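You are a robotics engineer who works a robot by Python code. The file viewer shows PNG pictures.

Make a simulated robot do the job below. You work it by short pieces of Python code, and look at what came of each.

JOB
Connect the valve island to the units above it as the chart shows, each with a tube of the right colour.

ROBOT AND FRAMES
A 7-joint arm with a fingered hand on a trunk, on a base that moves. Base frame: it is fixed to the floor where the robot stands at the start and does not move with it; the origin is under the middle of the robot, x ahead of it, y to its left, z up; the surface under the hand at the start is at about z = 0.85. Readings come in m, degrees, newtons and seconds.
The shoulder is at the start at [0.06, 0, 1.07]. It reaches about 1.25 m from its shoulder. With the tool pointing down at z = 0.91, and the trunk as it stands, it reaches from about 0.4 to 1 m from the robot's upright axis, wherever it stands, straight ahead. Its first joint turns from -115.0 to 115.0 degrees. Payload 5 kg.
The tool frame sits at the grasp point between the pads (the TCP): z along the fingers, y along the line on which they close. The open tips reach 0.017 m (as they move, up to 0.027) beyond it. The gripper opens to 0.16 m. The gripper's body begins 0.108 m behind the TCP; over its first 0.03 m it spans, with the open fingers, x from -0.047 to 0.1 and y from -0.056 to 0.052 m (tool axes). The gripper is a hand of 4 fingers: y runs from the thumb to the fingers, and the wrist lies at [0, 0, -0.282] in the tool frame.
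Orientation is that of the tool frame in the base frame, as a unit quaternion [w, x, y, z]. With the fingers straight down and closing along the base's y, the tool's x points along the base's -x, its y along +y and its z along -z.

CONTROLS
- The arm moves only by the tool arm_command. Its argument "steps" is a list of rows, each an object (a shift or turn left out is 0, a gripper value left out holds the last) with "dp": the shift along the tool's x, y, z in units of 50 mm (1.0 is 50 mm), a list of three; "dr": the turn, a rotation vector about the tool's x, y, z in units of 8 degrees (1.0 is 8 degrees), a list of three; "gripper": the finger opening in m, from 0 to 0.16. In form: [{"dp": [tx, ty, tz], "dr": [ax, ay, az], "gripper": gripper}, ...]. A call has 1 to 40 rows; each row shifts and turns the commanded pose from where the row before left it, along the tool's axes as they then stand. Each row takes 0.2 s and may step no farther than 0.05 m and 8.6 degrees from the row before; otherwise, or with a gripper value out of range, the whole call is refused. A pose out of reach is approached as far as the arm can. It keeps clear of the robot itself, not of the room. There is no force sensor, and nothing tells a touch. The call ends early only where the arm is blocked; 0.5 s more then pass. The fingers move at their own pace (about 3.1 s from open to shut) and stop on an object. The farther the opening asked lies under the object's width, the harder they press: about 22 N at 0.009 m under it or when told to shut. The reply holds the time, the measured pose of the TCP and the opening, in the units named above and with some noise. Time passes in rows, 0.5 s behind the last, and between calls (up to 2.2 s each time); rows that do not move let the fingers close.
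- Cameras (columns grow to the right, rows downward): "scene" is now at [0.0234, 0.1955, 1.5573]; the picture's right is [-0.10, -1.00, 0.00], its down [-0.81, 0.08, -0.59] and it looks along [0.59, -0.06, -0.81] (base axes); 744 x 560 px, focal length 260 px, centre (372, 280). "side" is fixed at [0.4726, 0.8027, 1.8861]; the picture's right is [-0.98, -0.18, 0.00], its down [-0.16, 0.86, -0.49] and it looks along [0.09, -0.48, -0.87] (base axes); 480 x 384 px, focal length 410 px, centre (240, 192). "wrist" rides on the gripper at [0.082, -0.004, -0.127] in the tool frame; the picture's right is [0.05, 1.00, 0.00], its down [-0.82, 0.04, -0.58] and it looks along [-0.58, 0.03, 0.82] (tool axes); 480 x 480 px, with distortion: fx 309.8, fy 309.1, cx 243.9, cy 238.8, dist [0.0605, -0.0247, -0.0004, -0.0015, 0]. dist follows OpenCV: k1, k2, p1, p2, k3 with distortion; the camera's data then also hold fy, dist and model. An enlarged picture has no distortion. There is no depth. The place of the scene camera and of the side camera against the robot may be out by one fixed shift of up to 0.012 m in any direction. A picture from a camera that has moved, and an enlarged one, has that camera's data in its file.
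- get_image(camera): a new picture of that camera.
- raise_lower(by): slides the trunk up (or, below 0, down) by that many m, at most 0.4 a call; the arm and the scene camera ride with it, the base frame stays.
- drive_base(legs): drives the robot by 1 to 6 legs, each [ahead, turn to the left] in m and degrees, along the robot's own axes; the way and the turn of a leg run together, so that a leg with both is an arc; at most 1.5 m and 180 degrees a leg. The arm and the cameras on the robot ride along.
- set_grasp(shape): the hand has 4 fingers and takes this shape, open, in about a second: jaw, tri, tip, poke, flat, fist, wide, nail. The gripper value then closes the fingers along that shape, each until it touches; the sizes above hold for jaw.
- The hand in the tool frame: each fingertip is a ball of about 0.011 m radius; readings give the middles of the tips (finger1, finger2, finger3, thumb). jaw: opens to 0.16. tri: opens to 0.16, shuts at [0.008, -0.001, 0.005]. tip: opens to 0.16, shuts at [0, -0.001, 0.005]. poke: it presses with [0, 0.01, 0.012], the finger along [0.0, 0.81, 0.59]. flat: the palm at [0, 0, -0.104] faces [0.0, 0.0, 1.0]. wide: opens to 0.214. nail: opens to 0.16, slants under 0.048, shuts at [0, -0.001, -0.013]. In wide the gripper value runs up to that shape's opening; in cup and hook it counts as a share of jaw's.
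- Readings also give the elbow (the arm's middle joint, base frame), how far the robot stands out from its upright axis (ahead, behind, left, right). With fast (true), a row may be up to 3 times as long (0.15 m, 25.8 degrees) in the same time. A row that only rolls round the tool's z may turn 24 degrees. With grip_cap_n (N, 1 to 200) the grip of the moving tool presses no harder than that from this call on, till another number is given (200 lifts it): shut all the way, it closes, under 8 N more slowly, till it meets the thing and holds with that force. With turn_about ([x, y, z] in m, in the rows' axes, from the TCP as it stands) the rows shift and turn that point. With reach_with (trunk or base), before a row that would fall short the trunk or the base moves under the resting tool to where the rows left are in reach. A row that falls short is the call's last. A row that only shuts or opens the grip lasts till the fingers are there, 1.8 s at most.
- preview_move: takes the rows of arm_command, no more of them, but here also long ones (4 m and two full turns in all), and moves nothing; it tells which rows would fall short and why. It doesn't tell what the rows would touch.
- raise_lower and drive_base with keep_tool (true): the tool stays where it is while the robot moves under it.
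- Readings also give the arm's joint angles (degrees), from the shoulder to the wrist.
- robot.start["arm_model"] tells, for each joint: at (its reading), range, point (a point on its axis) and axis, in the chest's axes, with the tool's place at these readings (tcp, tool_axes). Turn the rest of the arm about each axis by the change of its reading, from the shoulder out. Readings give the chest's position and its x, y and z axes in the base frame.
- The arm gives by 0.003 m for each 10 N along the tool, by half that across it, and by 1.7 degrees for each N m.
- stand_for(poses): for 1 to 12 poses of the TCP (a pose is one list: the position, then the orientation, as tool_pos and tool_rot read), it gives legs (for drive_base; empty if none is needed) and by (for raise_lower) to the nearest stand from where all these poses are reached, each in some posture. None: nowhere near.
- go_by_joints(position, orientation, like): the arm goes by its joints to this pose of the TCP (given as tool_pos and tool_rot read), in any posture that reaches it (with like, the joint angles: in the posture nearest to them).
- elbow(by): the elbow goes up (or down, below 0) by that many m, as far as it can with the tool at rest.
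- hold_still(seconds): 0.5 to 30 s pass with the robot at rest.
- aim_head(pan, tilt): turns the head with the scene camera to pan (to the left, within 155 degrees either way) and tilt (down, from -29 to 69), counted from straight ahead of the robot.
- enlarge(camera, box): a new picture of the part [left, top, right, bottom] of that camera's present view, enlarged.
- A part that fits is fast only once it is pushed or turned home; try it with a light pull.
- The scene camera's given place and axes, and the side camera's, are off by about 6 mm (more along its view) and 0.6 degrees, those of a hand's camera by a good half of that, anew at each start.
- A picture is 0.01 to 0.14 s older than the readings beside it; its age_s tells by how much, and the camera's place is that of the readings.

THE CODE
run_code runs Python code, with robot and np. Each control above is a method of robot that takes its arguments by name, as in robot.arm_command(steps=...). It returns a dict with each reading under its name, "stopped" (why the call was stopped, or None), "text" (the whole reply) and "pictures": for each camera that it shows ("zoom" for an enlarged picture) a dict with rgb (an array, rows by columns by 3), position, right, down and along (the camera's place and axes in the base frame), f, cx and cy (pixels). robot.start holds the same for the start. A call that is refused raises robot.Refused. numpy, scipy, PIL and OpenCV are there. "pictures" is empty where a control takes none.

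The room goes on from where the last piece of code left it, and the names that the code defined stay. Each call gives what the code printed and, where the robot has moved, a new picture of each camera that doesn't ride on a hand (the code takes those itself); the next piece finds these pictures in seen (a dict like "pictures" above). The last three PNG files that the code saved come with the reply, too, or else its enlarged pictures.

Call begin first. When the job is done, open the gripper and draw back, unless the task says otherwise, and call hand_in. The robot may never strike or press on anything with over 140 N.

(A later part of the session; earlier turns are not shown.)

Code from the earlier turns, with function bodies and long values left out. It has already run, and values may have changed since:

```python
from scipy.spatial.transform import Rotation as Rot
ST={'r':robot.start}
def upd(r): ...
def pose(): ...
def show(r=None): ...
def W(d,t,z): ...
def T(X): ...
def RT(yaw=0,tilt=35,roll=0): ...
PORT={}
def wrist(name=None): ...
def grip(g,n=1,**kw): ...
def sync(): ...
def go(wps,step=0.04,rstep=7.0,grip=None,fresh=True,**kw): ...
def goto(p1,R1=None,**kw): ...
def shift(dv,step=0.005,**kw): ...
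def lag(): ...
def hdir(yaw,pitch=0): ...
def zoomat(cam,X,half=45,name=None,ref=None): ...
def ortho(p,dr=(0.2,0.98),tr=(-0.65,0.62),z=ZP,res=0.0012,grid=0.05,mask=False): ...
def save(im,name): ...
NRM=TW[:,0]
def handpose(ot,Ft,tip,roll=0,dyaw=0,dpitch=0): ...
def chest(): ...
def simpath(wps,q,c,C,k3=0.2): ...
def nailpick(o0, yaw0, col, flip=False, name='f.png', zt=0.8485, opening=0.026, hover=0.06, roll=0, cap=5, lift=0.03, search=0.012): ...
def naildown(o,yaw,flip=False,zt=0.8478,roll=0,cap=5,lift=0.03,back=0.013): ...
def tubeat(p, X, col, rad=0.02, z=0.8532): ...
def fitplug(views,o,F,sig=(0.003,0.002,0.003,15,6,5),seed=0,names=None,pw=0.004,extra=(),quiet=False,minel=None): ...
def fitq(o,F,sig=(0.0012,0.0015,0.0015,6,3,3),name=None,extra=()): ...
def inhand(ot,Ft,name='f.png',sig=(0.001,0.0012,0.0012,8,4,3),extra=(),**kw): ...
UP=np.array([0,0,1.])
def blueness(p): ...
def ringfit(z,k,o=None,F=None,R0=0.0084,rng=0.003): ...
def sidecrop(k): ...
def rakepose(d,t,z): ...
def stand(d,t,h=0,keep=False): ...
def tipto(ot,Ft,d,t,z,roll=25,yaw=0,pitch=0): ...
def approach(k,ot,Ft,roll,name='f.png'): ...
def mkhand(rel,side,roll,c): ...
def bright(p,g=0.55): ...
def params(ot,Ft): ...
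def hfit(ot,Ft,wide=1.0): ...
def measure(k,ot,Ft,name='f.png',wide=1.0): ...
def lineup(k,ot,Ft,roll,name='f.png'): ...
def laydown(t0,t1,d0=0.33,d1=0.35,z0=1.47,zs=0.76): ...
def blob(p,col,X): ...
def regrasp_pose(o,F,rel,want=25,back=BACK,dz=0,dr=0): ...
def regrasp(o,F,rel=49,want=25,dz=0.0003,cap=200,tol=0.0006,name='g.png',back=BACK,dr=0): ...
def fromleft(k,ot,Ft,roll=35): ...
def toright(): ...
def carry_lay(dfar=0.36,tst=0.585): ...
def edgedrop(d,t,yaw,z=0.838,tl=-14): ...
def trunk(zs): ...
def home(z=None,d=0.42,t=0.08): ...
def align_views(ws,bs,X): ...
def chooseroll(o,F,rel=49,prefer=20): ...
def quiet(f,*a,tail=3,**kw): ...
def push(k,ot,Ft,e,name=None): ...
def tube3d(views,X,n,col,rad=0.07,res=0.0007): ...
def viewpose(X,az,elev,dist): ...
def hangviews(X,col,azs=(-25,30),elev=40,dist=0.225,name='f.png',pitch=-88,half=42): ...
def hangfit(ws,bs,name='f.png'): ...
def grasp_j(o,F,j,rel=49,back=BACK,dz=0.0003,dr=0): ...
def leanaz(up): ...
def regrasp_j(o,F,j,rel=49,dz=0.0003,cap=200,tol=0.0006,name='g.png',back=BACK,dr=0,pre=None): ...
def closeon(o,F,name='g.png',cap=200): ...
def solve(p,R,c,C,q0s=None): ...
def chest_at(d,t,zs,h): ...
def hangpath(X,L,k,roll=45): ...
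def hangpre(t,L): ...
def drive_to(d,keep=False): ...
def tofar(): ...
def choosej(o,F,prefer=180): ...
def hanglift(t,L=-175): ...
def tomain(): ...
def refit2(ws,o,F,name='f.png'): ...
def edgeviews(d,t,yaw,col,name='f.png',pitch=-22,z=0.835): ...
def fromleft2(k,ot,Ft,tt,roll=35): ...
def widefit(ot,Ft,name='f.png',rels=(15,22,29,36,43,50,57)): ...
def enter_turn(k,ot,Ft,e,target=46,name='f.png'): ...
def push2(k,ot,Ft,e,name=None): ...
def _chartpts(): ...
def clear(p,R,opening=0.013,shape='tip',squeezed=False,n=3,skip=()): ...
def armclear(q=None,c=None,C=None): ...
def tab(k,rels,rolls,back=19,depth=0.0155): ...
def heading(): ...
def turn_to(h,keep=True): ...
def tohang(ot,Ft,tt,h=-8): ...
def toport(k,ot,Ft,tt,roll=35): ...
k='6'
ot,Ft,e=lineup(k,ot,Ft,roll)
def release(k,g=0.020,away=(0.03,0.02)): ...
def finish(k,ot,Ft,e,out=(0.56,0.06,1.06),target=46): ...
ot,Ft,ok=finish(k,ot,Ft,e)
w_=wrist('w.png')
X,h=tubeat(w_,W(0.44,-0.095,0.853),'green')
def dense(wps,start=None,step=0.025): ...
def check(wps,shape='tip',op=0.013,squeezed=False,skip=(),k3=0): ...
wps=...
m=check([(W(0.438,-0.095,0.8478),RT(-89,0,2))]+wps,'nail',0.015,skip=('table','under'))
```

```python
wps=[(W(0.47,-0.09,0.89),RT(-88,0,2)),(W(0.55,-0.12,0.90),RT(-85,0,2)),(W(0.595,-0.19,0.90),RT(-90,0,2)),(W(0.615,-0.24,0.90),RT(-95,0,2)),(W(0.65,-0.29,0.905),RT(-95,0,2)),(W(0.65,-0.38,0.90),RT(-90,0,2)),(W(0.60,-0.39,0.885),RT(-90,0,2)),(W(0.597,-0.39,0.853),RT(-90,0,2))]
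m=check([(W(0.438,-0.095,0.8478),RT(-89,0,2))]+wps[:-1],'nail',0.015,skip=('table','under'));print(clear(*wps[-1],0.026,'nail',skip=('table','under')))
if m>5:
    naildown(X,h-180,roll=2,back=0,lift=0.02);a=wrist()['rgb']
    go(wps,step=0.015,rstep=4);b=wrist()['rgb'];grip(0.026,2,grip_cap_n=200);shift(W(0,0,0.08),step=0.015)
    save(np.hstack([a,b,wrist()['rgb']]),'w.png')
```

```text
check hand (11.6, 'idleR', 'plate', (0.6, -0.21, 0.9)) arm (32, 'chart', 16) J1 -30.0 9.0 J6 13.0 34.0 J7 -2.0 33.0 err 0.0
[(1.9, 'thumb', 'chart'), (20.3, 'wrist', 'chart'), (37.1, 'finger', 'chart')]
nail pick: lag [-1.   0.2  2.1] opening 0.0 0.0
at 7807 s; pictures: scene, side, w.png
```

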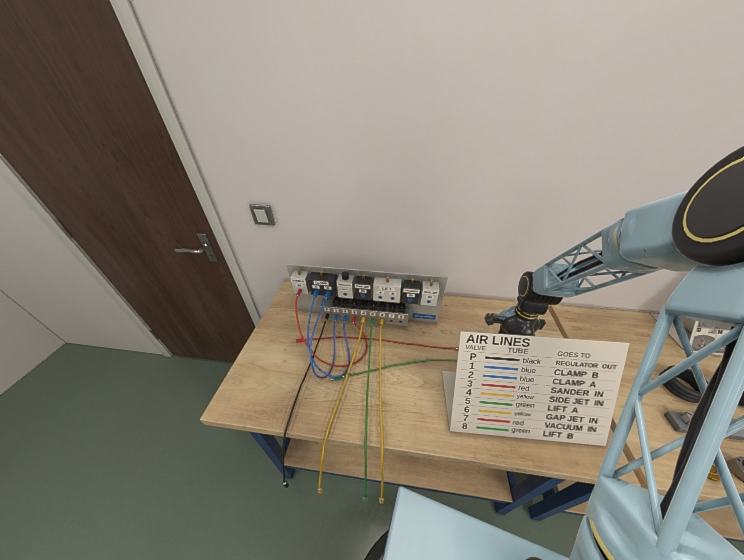

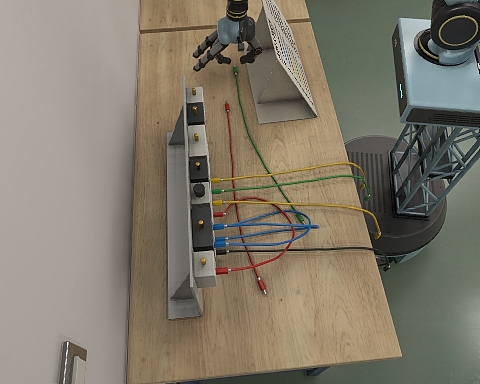

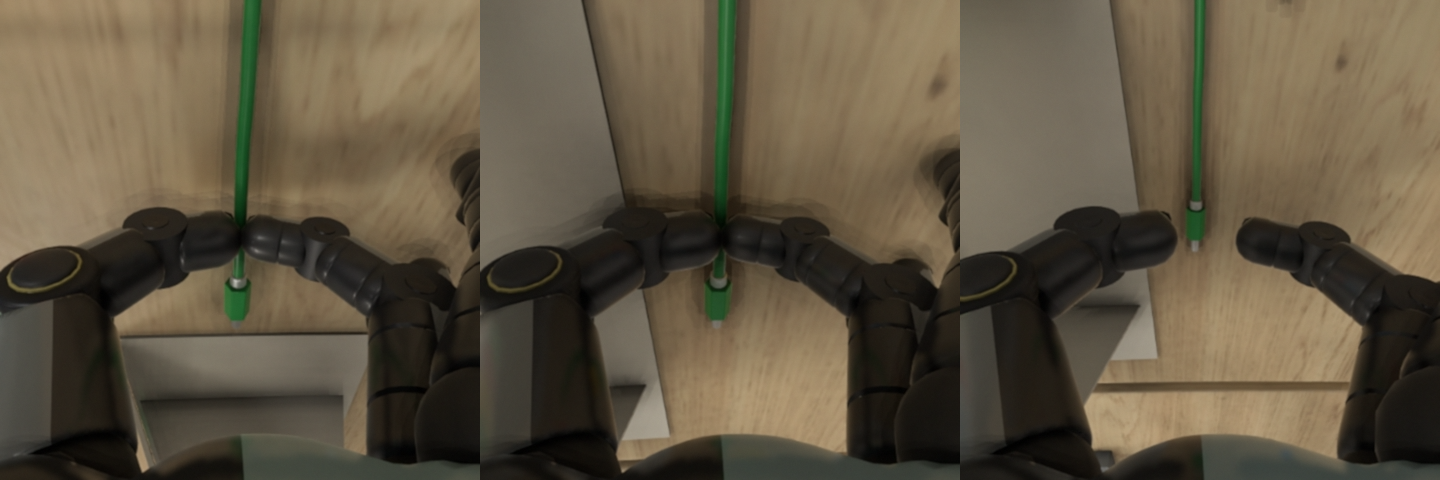

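```python
goto(W(0.64,-0.36,0.96),RT(-90,0));w_=wrist();save(ortho(w_,(0.50,0.75),(-0.52,-0.22),res=0.0006),'g.png')
print(clear(W(0.638,-0.27,0.91),RT(-92,0),0.026,'nail',skip=('table','under')))
o,yaw=nailpick(W(0.638,-0.283,0.8572),-92,'red');print(T(o),yaw)
c_=o-hdir(yaw)*0.013;c_[2]=0.8478;cl=clear(c_,RT(yaw,0),0.026,'nail',skip=('table','under'));print(cl);assert cl[0][0]>4
naildown(o,yaw);a=wrist()['rgb'];assert ST['r']['opening']>0.002
wps=[(W(0.66,-0.36,0.90),RT(-90,3)),(W(0.68,-0.50,0.94),RT(-90,8)),(W(0.69,-0.62,1.04),RT(-90,15))]
check(wps,'nail',0.005,skip=('table','under'))
go(wps,step=0.015,rstep=4);save(np.hstack([a,wrist()['rgb']]),'w.png')
```

```text
[(31.3, 'thumb', 'chart'), (42.2, 'idleR', 'plate'), (43.0, 'idleR', 'supp')]
plug red [ 0.6377 -0.2837  0.8572] yaw -90.0 score 0.87
[ 0.6377 -0.2837  0.8572] -90.00675062379835
[(13.0, 'thumb', 'chart'), (39.3, 'idleR', 'plate'), (39.8, 'idleR', 'supp')]
nail pick: lag [-0.6  0.3  2.6] opening 0.0081 0.0042
check hand (44.8, 'thumb', 'chart', (0.65, -0.3, 0.89)) arm (93, 'chart', 15) J1 -2.0 12.0 J6 34.0 52.0 J7 -11.0 7.0 err 0.0
at 7820 s; pictures: scene, side, g.png, f.png, w.png
```

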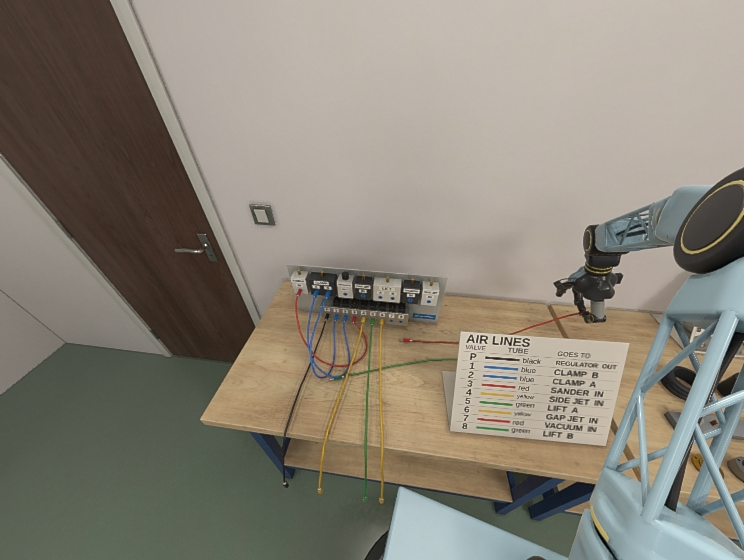

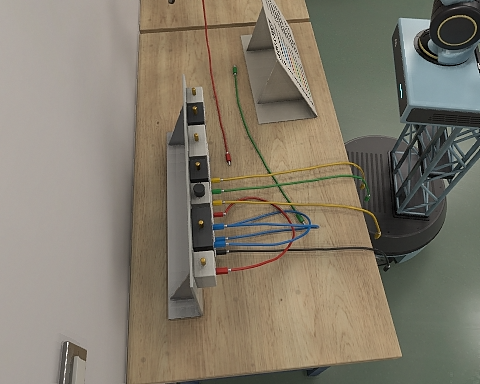

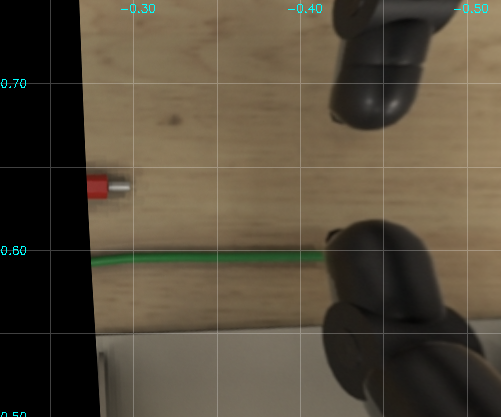

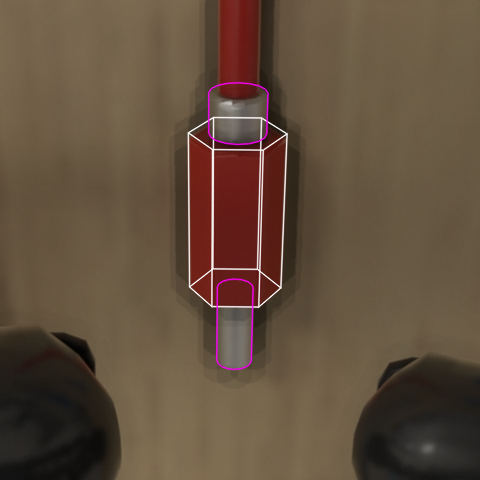

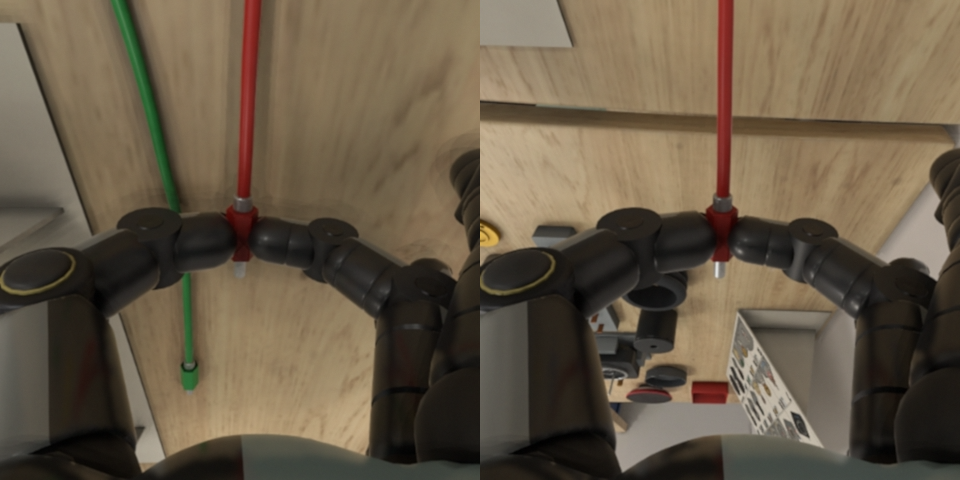

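```python
go([(W(0.68,-0.52,1.14),RT(-90,30))],step=0.02,rstep=4)
upd(robot.raise_lower(by=0.2));upd(robot.raise_lower(by=0.18));sync();print(ST['r']['opening'])
carry_lay(dfar=0.375)
assert ST['r']['opening']>0.002
edgedrop(0.355,0.583,90,z=0.843,tl=-7)
tomain()
go([(W(0.40,0.30,1.12),RT(25,10)),(W(0.38,0.52,1.0),RT(70,10))])
o,F=edgeviews(0.357,0.583,90,'red');want,dr=chooseroll(o,F)
```

```text
0.0044
clock 7861.9; tool_pos [0.177, 0.6529, 0.8663]; tool_rot [-0.002, 0.801, -0.599, 0.003]; opening 0.0044; joint angles [-74.6, 65.7, 12.2, 49.4, -12.6, 66.0, -106.9]; elbow [0.1593, 0.215, 1.3007]; chest position [0.0192, -0.2556, 1.1315]; 
dropped at edge, opening was 0.0044
[[0.0, -48.59], [-0.38, 0.0], [0.0, 60.35]]
stand [-0.2395  0.0741  1.1317] 0.1 None tool [0.1896 0.4188 1.3488]
clock 7885.8; tool_pos [0.3799, 0.1945, 1.5304]; tool_rot [0.085, -0.142, 0.986, 0.012]; opening 0.0337; joint angles [1.1, 10.0, 2.2, 60.8, -0.6, 99.2, -89.3]; elbow [-0.07, 0.06, 1.6138]; chest position [-0.2504, 0.0039, 1.1319]; 
trunk 0.7398
blob [0.3621 0.5809 0.8369] [0.0008 0.0008]
fit [0.3625 0.5896 0.8331] [ 85.2 -20.6 -21.3] score 0.367
refit [0.3619 0.5894 0.8328] [ 85.8 -20.6 -20.2] [0.0001 0.0001] 0.45
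roll choice (-20, 0, 10, (12.6, 'thumb', 'table'))
at 7902 s; pictures: scene, side, w.png, f.png
```

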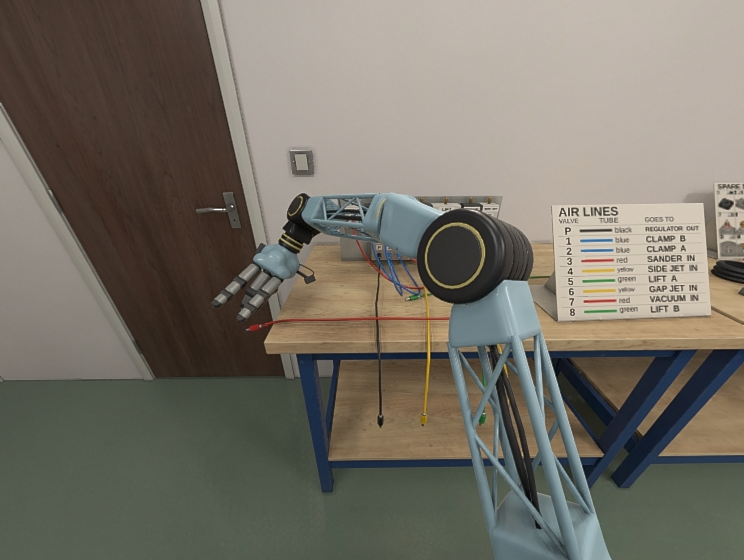

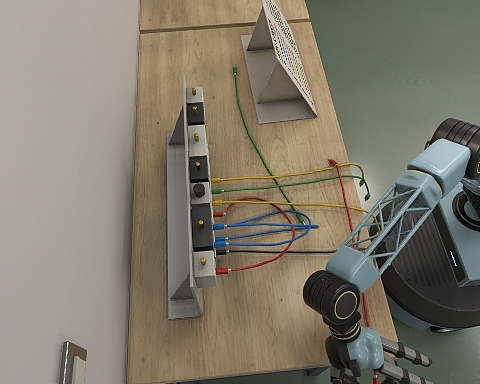

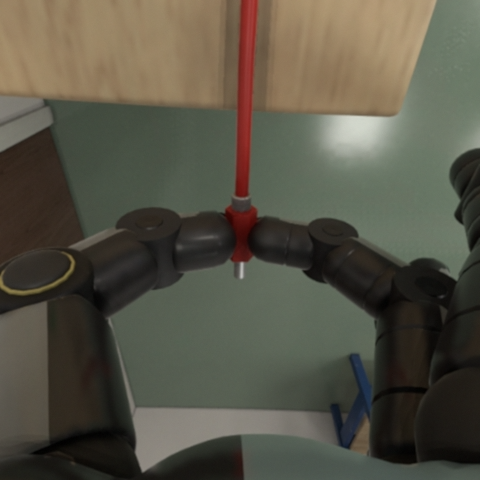

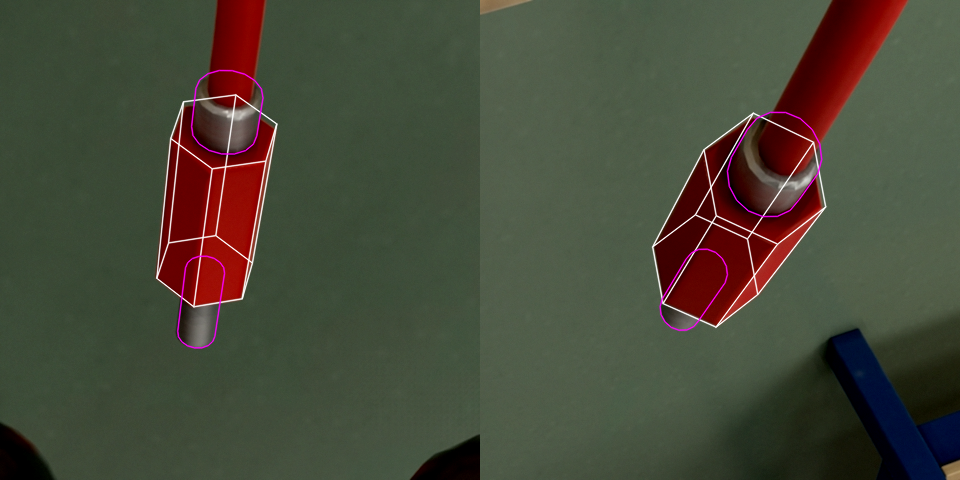

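```python
p,R,up=regrasp_pose(o,F,52,want,0.021,0,dr);print(clear(p,R,0.026))
ot,Ft=regrasp(o,F,rel=52,want=want,dr=dr,back=0.021)
k='7';tohang(ot,Ft,-0.11,h=-13)
a=robot.get_image(camera='scene')['pictures']['scene']['rgb'];save(a,'s.png')
```

```text
[(9.6, 'thumb', 'table'), (30.6, 'finger', 'table'), (36.2, 'idleR', 'table')]
[(9.9, 'thumb', 'table'), (30.8, 'finger', 'table'), (36.4, 'idleR', 'table')]
  centre err axial 0.7 side -0.5 up -1.6 [ 85.7 -19.9 -20.3] lag [-1.8  0.4  0.3] fit 0.67
  centre err axial 0.5 side -0.1 up -0.5 [ 85.7 -19.9 -20.2] lag [-0.2  0.7  0.6] fit 0.67
closed 0.009
in hand t=7907 op 0.0090: rel 51.6 side -3.2 roll -34 pinch at [-21.6  -0.2   0.1] tip [-21.9  -1.5  33. ]
base [-0.501  0.075  0.737] None
heading -13.1 None
clock 7939.7; tool_pos [0.3094, -0.0244, 1.212]; tool_rot [0.559, -0.133, 0.808, 0.131]; opening 0.0082; joint angles [23.5, 1.2, 13.8, 85.5, 49.5, 36.9, -140.2]; elbow [-0.389, -0.0755, 1.2417]; chest position [-0.5026, -0.0686, 0.7408];
at 7940 s; pictures: scene, side, g.png, s.png
```

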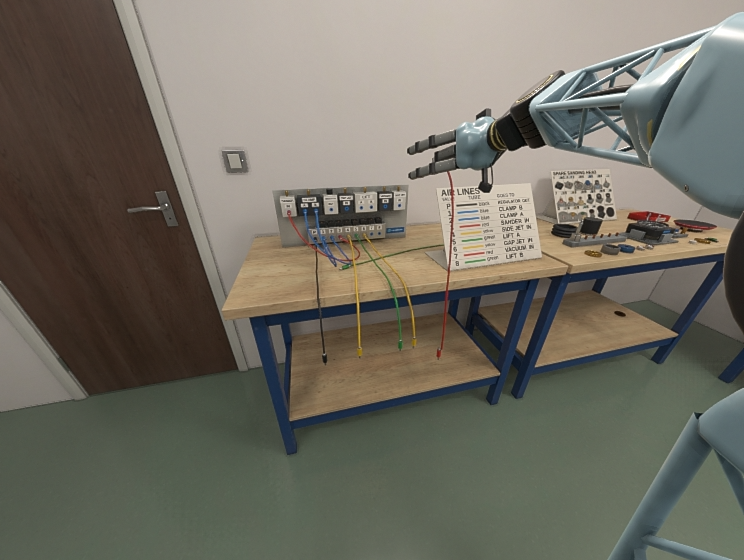

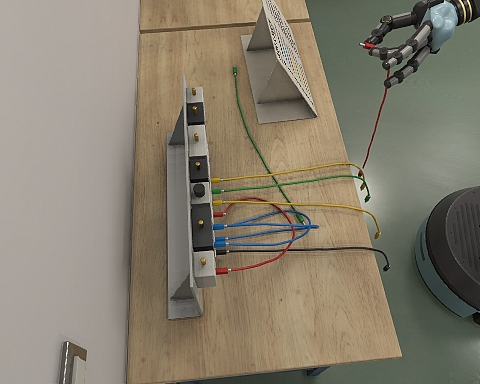

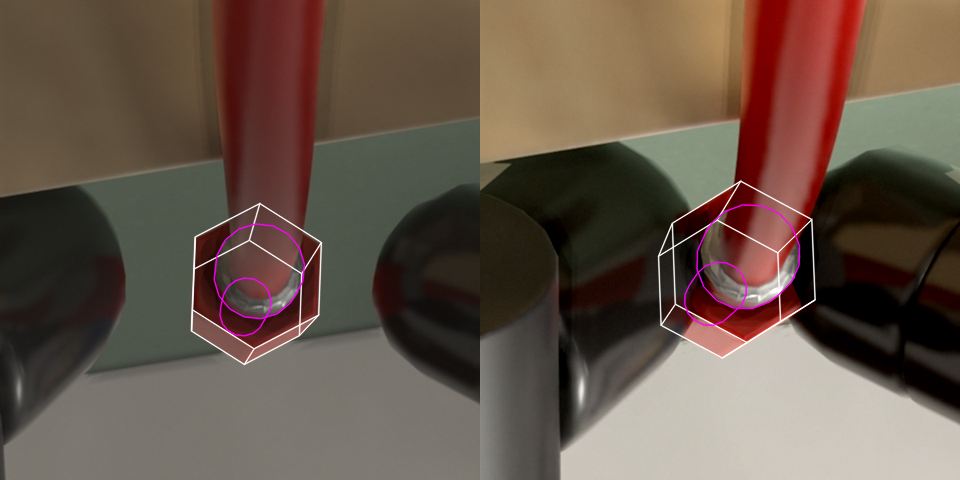

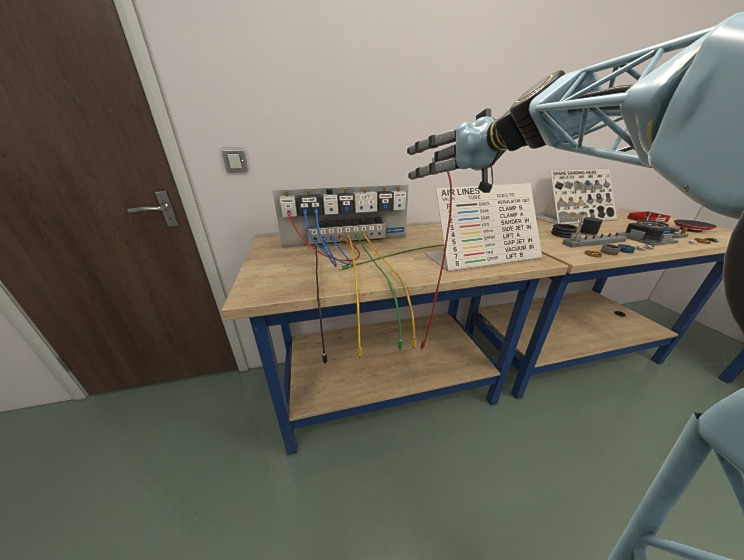

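```python
upd(robot.hold_still(seconds=4))
check([tipto(ot,Ft,0.44,-0.125,1.15,5,0,10),tipto(ot,Ft,0.54,T(PORT[k])[1],1.10,10,0,3)],squeezed=True)
ot,Ft=toport(k,ot,Ft,-0.125,roll=30)
def options(k,ot,Ft,rolls,depths=(0.007,0.0155)):
    for roll in rolls:
        row=[]
        for dp in depths:
            p,R=handpose(ot,Ft,PORT[k]+NRM*dp,roll,0,-1);S=simpath([(p,R)],ST['r']['joint angles'],*chest(),k3=0)
            row.append((clear(p,R,squeezed=True,n=1)[0],clear(p,R,0.02,n=1)[0][0],armclear(S[0][0])[0]))
        print(roll,row)
options(k,ot,Ft,(24,28,31,34))
```

```text
check hand (87.8, 'thumb', 'chart', (0.42, -0.11, 1.14)) arm (205, 'chart', 16) J1 -0.0 22.0 J6 36.0 44.0 J7 -137.0 -103.0 err 0.0
[(272, 'chart', 16), (359, 'table')]
base [-0.305  0.03   0.74 ] None
[(7, 36, -112, 36, 0.0), (10, 30, -123, 30, 0.0), (14, 28, -130, 28, 0.0)] [(43.4, 'wrist', 'chart')] [(122, 'chart', 16), (80, 'chart', 16), (37, 'chart', 15)]
clock 7963.3; tool_pos [0.5981, 0.1599, 0.9191]; tool_rot [0.386, -0.035, 0.87, 0.304]; opening 0.0082; joint angles [14.6, 21.6, 21.7, 91.0, 54.1, 27.4, -129.4]; elbow [-0.0186, -0.0843, 1.1936]; chest position [-0.3016, -0.0565, 0.7399]; 
[(47, 'chart', 15), (134, 'table')]
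[(np.float64(0.65), 50), (np.float64(0.64), 43), (np.float64(0.5), 57), (np.float64(0.44), 36), (np.float64(0.38), 29), (np.float64(0.34), 22), (np.float64(0.31), 15)]
in hand t=7963 op 0.0082: rel 47.2 side -1.6 roll -33 pinch at [-21.6   0.4   0.2] tip [-23.9  -1.1  31.3]
24 [((7.3, 'idleF', 'coils'), 15.9, (45, 'chart', 15)), ((-1.2, 'idleF', 'coils'), 7.4, (45, 'chart', 15))]
28 [((7.4, 'idleF', 'coils'), 15.2, (35, 'chart', 15)), ((-1.0, 'idleF', 'coils'), 7.4, (32, 'chart', 15))]
31 [((8.2, 'idleF', 'coils'), 13.4, (27, 'chart', 15)), ((0.4, 'idleF', 'coils'), 5.4, (28, 'chart', 15))]
34 [((9.5, 'idleF', 'coils'), 12.4, (9, 'chart', 15)), ((2.6, 'idleF', 'coils'), 4.0, (18, 'chart', 15))]
at 7964 s; pictures: scene, side, w.png, f.png
```

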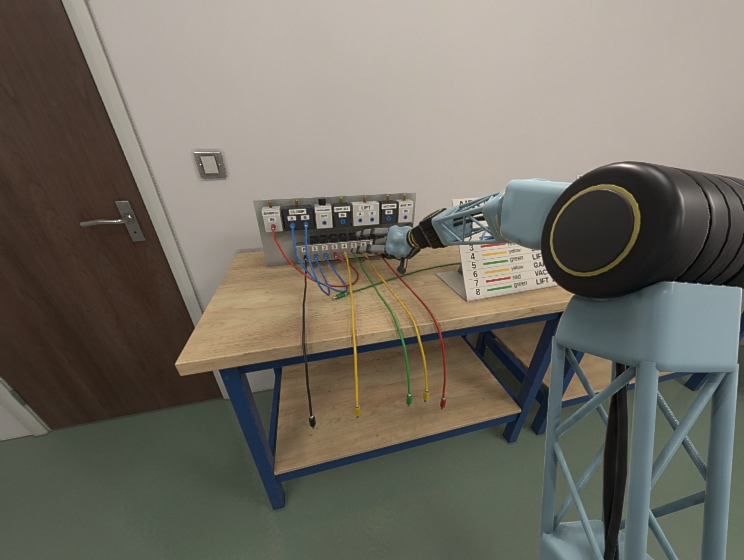

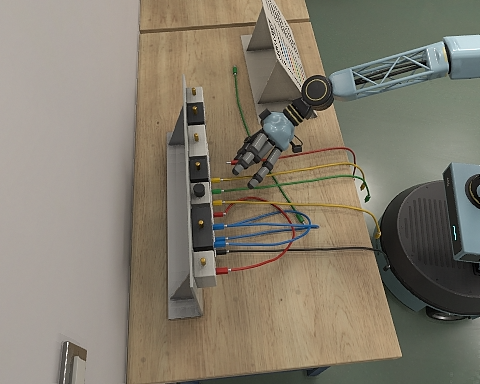

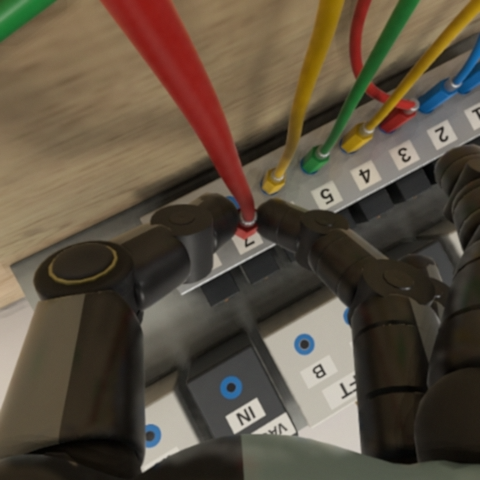

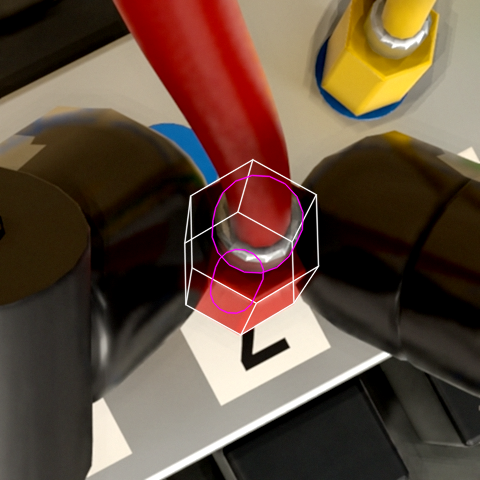

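```python
ot,Ft,e=lineup(k,ot,Ft,31);show();print(armclear())
```

```text
clear [(1.4, 'idleF', 'coils'), (9.1, 'thumb', 'island')] [(6.1, 'idleF', 'units')]
 tip [-9.5 -1.1 -0.7] yp [-0.8 -1. ] ring [ 0.4 -0.2] 36 0.65 lag [ 0.4 -0.3 -1.5] fit 0.72 rel 46.7 side -2.1 up 0.1
 tip [-2.3  0.3 -0.4] yp [-1.2 -1.1] ring [0.7 0.3] 32 0.62 lag [ 1.6  0.5 -1.3] fit 0.71 rel 46.5 side -2.4 up 0.1
clock 7970.0; tool_pos [0.6417, 0.178, 0.8979]; tool_rot [0.341, -0.028, 0.891, 0.299]; opening 0.0087; joint angles [7.1, 28.1, 14.8, 80.3, 42.7, 33.5, -115.3]; elbow [0.03, -0.0613, 1.1599]; chest position [-0.3015, -0.0565, 0.7399]; 
[(28, 'chart', 15), (127, 'table')]
at 7970 s; pictures: scene, side, f.png
```

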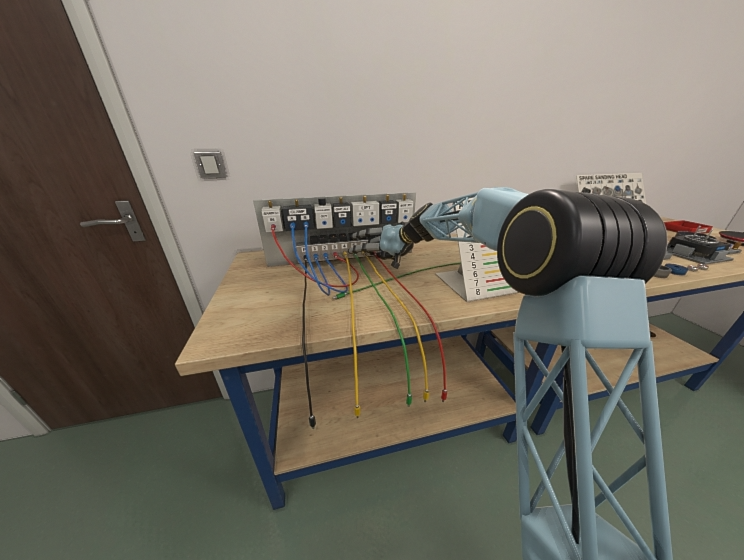

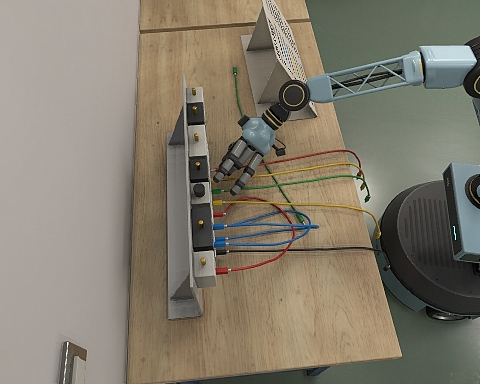

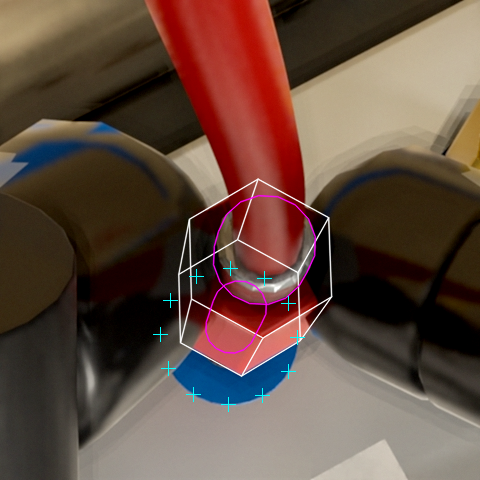

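```python
ot,Ft,ok=finish(k,ot,Ft,e,out=(0.56,0.03,1.06),target=50)
```

```text
tip [ 3.3 -0.   0.5] yp [-1.9 -0.7] ring [0.3 1. ] 27 0.63 lag [ 0.8  0.3 -0.3] fit 0.72 rel 45.8 side -2.8 up 0.1
 tip [ 6.9 -0.1  0.5] yp [-2.2 -0.7] ring [0.2 0.9] 25 0.62 lag [ 0.3  0.3 -0.4] fit 0.71 rel 45.6 side -3.1 up 0.1
 tip [ 5.9 -0.2  0.6] yp [-2.4  0.2] ring [0.  0.7] 23 0.62 lag [-0.8  0.1 -1. ] fit 0.70 rel 48.6 side -2.8 up 0.1
 tip [ 6.8 -1.1  1.4] yp [-2.1  0. ] ring [0. 0.] 0 0 lag [ 0.2 -1.1 -0.7] fit 0.70 rel 50.1 side -2.8 up 0.1
[(35, 'chart', 15), (115, 'table')]
 tip [ 7.9 -0.3  0.5] yp [-2.2  0.5] ring [0.6 0.2] 20 0.64 lag [-1.7  1.  -1.7] fit 0.71 rel 49.6 side -2.5 up 0.1
 tip [10.5 -0.3  0.5] yp [-1.3  0.2] ring [-0.5 -0.5] 19 0.61 lag [-2.  -0.1 -2.6] fit 0.72 rel 50.1 side -2.2 up 0.1
 tip [12.5 -0.3  0.4] yp [-1.1 -0.6] ring [0.1 0. ] 14 0.64 lag [-1.9  0.7 -1.6] fit 0.73 rel 50.9 side -2.4 up 0.1
 tip [14.4 -0.2  0.4] yp [-0.9  0.1] ring [ 0.1 -0.4] 15 0.61 lag [-2.   1.1 -2.2] fit 0.72 rel 50.4 side -1.9 up 0.1
 tip [14.6 -0.1  0.4] yp [-0.7 -0.1] ring [ 0.1 -0.4] 14 0.6 lag [-3.8  1.4 -2.2] fit 0.72 rel 50.5 side -1.8 up 0.2
 tip [14.9 -0.3  0.9] yp [-0.6 -0.3] ring [0. 0.] 0 0 lag [-5.5  1.3 -1. ] fit 0.73 rel 50.6 side -1.7 up 0.2
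seated
pull lag 1.4 came back 1.1
[(27, 'chart', 15), (123, 'table')]
[(39, 'chart', 15), (143, 'table')]
at 7996 s; pictures: scene, side, f.png, s.png, w.png
```

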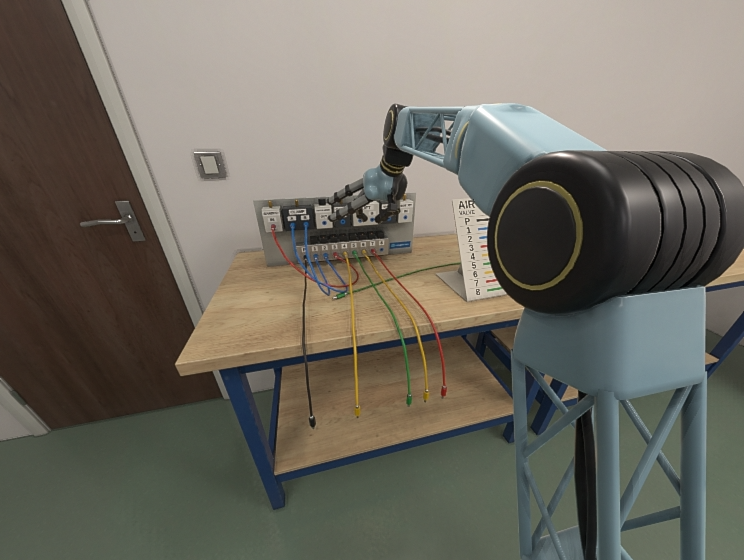

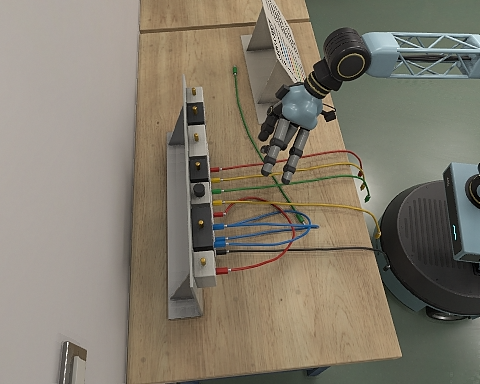

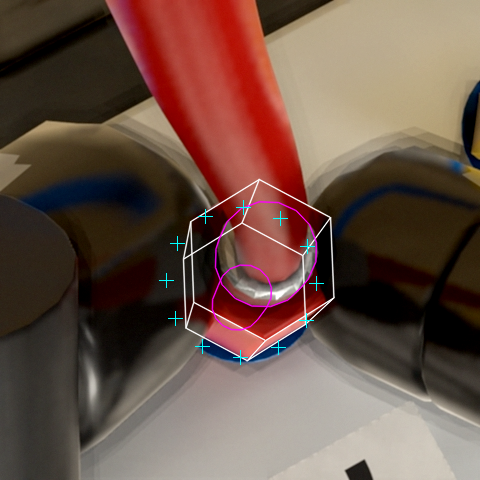

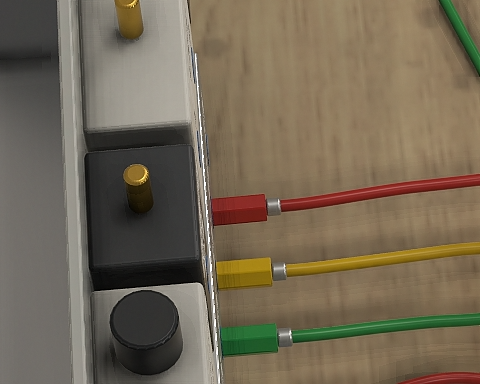

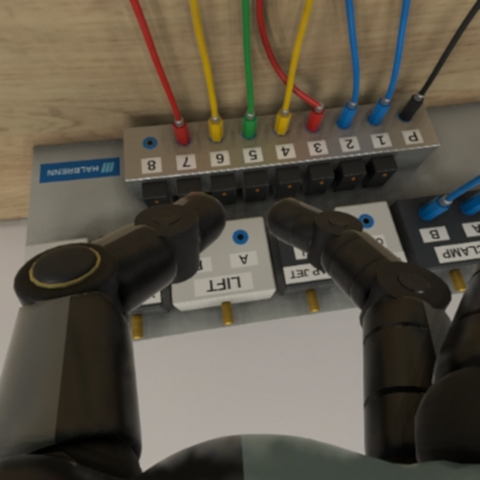

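```python
goto(W(0.42,-0.02,1.16),RT(0,15));upd(robot.elbow(by=0.05));sync();turn_to(0,False)
toright()
goto(W(0.62,-0.42,1.2),RT(-70,0));goto(W(0.605,-0.43,1.0),RT(-90,0));print(armclear())
o,yaw=nailpick(W(0.597,-0.452,0.8572),-90,'green',search=0.016);print(T(o),yaw,armclear())
w_=wrist('w.png');save(ortho(w_,(0.50,0.70),(-0.55,-0.35),res=0.0005),'g.png')
c_=o-hdir(yaw)*0.013;c_[2]=0.8478;print(clear(c_,RT(yaw,0),0.024,'nail',skip=('table','under')))
```

```text
heading -0.1 None
trunk 1.161
[[0.0, -47.25], [0.38, 0.0], [0.0, 35.37]]
stand [-0.0466 -0.2512  1.1618] -11.6 None tool [ 0.6228 -0.2957  1.3605]
[(88, 'chart', 16), (265, 'units')]
plug green [ 0.5981 -0.4458  0.8572] yaw -92.3 score 0.89
[ 0.5981 -0.4458  0.8572] -92.28030048725346 [(43, 'chart', 16), (227, 'table')]
[(-3.0, 'thumb', 'chart'), (28.8, 'wrist', 'chart'), (34.9, 'finger', 'chart')]
at 8028 s; pictures: scene, side, f.png, w.png, g.png
```

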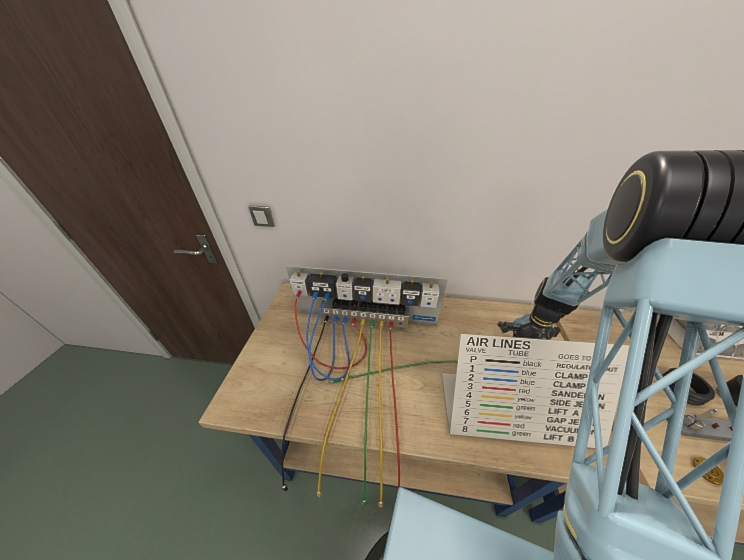

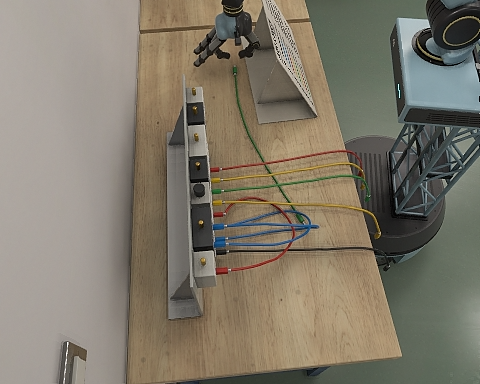

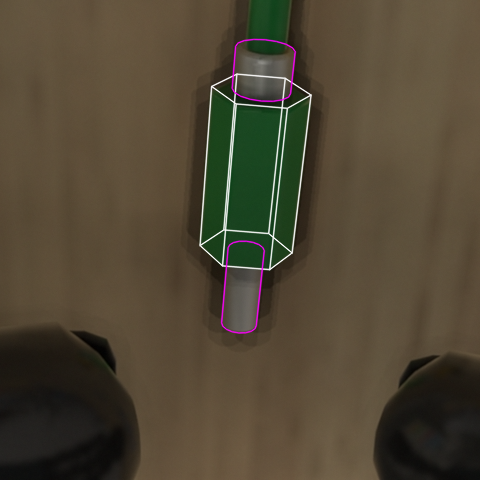

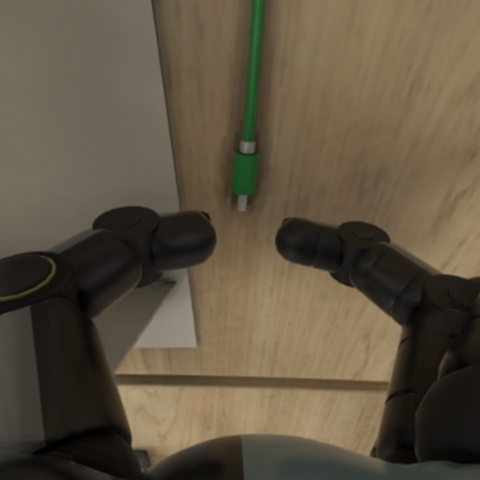

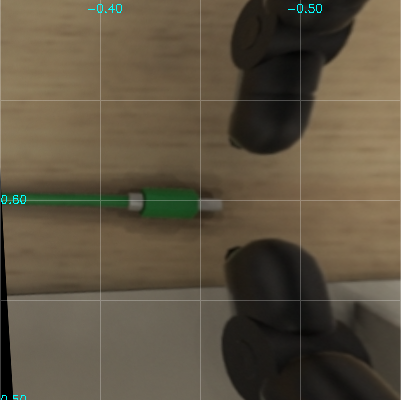

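```python
S=simpath([(c_,RT(yaw,0))],ST['r']['joint angles'],*chest(),k3=0);print(armclear(S[0][0]));assert armclear(S[0][0])[0][0]>10
naildown(o,yaw);a=wrist()['rgb'];assert ST['r']['opening']>0.002
wps=[(W(0.63,-0.46,0.92),RT(-90,3)),(W(0.68,-0.56,0.98),RT(-85,10)),(W(0.70,-0.66,1.08),RT(-85,18))]
check(wps,'nail',0.005,skip=('table','under'))
go(wps,step=0.012,rstep=4);save(np.hstack([a,wrist()['rgb']]),'w.png')
```

```text
[(29, 'chart', 15), (160, 'table')]
nail pick: lag [-0.3 -0.2  0. ] opening 0.0136 0.0064
check hand (50.9, 'thumb', 'chart', (0.65, -0.5, 0.94)) arm (60, 'chart', 16) J1 -6.0 -2.0 J6 34.0 51.0 J7 -30.0 -24.0 err 0.0
at 8041 s; pictures: scene, side, w.png
```

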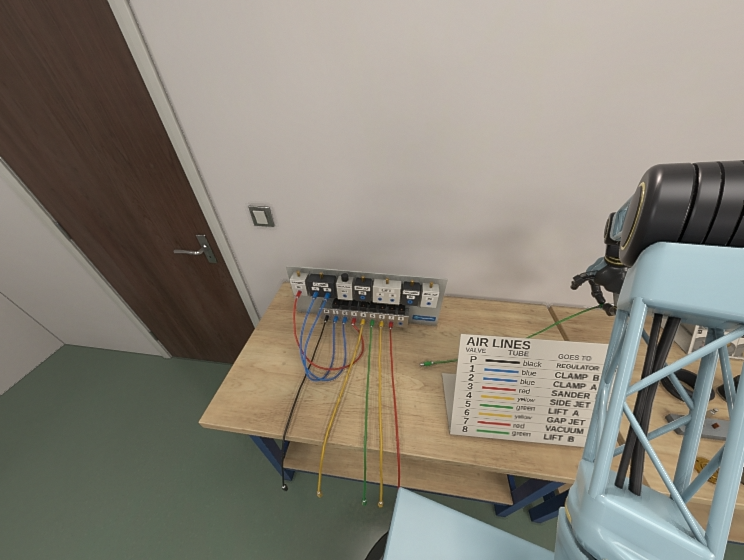

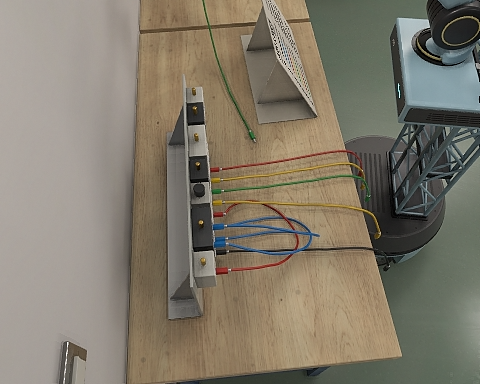

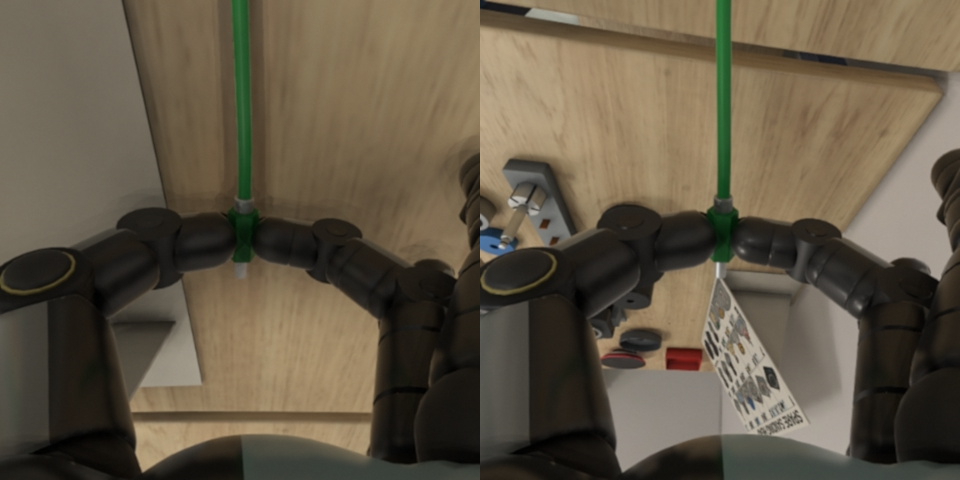

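```python
go([(W(0.70,-0.58,1.15),RT(-90,30))],step=0.02,rstep=4)
upd(robot.raise_lower(by=0.2));upd(robot.raise_lower(by=0.18));sync();print(ST['r']['opening'])
carry_lay(dfar=0.38)
assert ST['r']['opening']>0.002
edgedrop(0.355,0.583,90,z=0.843,tl=-7)
tomain()
go([(W(0.40,0.30,1.12),RT(25,10)),(W(0.38,0.52,1.0),RT(70,10))])
o,F=edgeviews(0.357,0.583,90,'green');want,dr=chooseroll(o,F,rel=53)
```

```text
0.0056
clock 8082.2; tool_pos [0.1747, 0.6538, 0.8694]; tool_rot [0.0, 0.799, -0.601, 0.001]; opening 0.0057; joint angles [-85.7, 65.5, -14.5, 50.0, 14.2, 65.9, -118.0]; elbow [0.0913, 0.2211, 1.299]; chest position [0.0255, -0.2532, 1.1321]; 
dropped at edge, opening was 0.0059
[[0.0, -47.95], [-0.38, 0.0], [0.0, 59.66]]
stand [-0.2416  0.0818  1.133 ] 0.1 None tool [0.1857 0.4262 1.3486]
clock 8107.8; tool_pos [0.3813, 0.1936, 1.5298]; tool_rot [0.084, -0.141, 0.986, 0.012]; opening 0.034; joint angles [1.7, 10.3, 1.7, 60.7, -0.2, 99.3, -90.1]; elbow [-0.0683, 0.0618, 1.6188]; chest position [-0.2548, 0.0108, 1.1334]; 
trunk 0.7402
blob [0.3574 0.5854 0.8333] [0.0009 0.0009]
fit [0.3575 0.5932 0.8301] [ 90.3 -23.2  13.5] score 0.287
refit [0.3565 0.5936 0.828 ] [ 90.3 -23.2  10.7] [0.0002 0.0002] 0.38
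roll choice (-20, 0, -19, (5.7, 'finger', 'table'))
at 8124 s; pictures: scene, side, w.png, f.png
```

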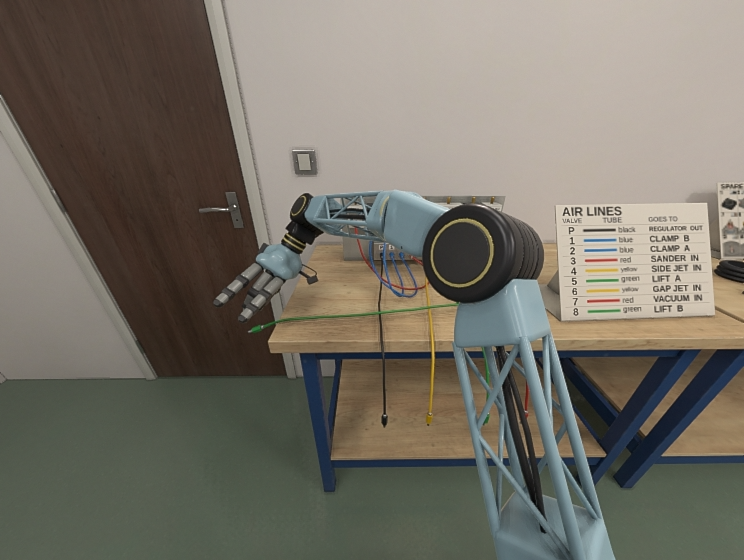

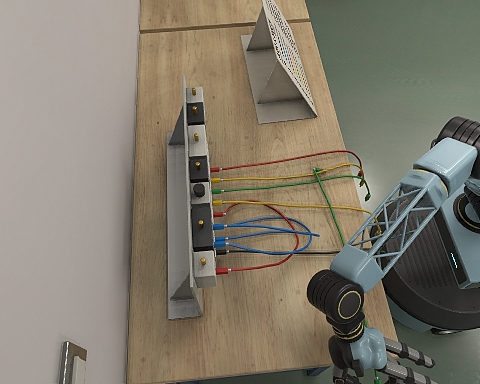

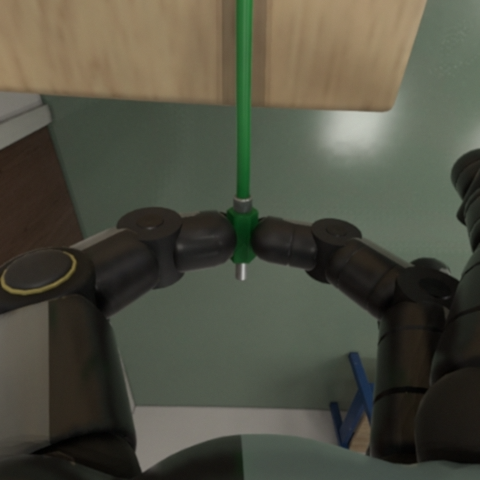

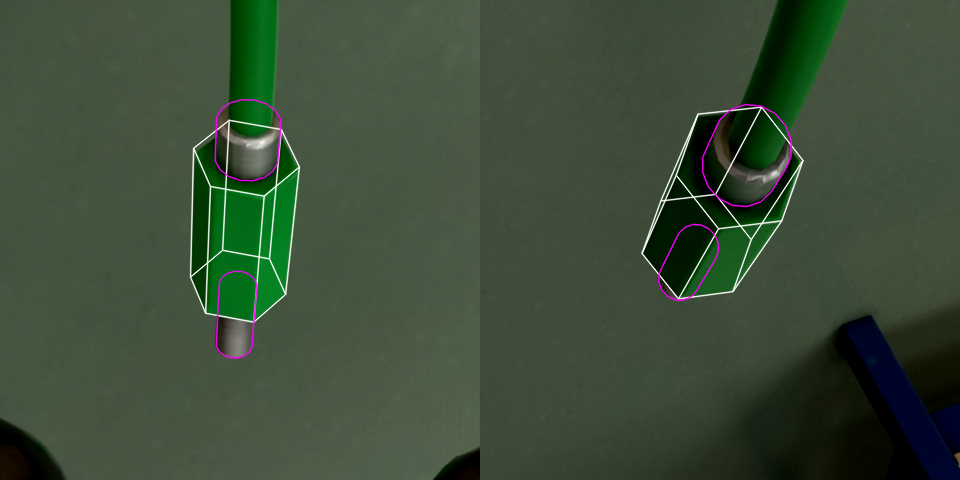

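```python
for dr in (0,4,7): p,R,up=regrasp_pose(o,F,53,want,0.022,0,dr);print(dr,clear(p,R,0.026))
ot,Ft=regrasp(o,F,rel=53,want=want,dr=5,back=0.022)
k='8';tohang(ot,Ft,-0.16,h=-17)
upd(robot.hold_still(seconds=4))
check([tipto(ot,Ft,0.44,-0.16,1.17,5,0,10),tipto(ot,Ft,0.54,T(PORT[k])[1],1.10,10,0,3)],squeezed=True)
```

```text
0 [(3.6, 'finger', 'table'), (11.5, 'idleR', 'table'), (29.8, 'thumb', 'table')]
4 [(7.5, 'finger', 'table'), (14.2, 'idleR', 'table'), (28.3, 'thumb', 'table')]
7 [(10.7, 'finger', 'table'), (16.6, 'idleR', 'table'), (27.1, 'thumb', 'table')]
[(8.8, 'finger', 'table'), (15.2, 'idleR', 'table'), (28.1, 'thumb', 'table')]
  centre err axial 0.3 side 0.4 up -1.7 [ 90.4 -22.5   9.9] lag [0.1 1.5 0.7] fit 0.59
  centre err axial 1.3 side 0.1 up -0.4 [ 90.3 -22.5   9.7] lag [0.1 0.1 1.1] fit 0.61
closed 0.0087
in hand t=8129 op 0.0087: rel 51.9 side -2.2 roll 25 pinch at [-23.1  -0.2   0.1] tip [-22.7  -1.   34.3]
base [-0.497  0.082  0.739] None
heading -16.8 None
clock 8162.9; tool_pos [0.323, -0.0729, 1.2098]; tool_rot [0.562, -0.12, 0.808, 0.131]; opening 0.009; joint angles [25.6, 3.1, 15.0, 84.0, 52.9, 39.2, -143.9]; elbow [-0.3716, -0.0808, 1.2394]; chest position [-0.5002, -0.0606, 0.74]; 
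check hand (69.3, 'thumb', 'chart', (0.43, -0.12, 1.14)) arm (192, 'chart', 16) J1 -0.0 24.0 J6 39.0 45.0 J7 -139.0 -105.0 err 0.0
at 8167 s; pictures: scene, side, g.png
```

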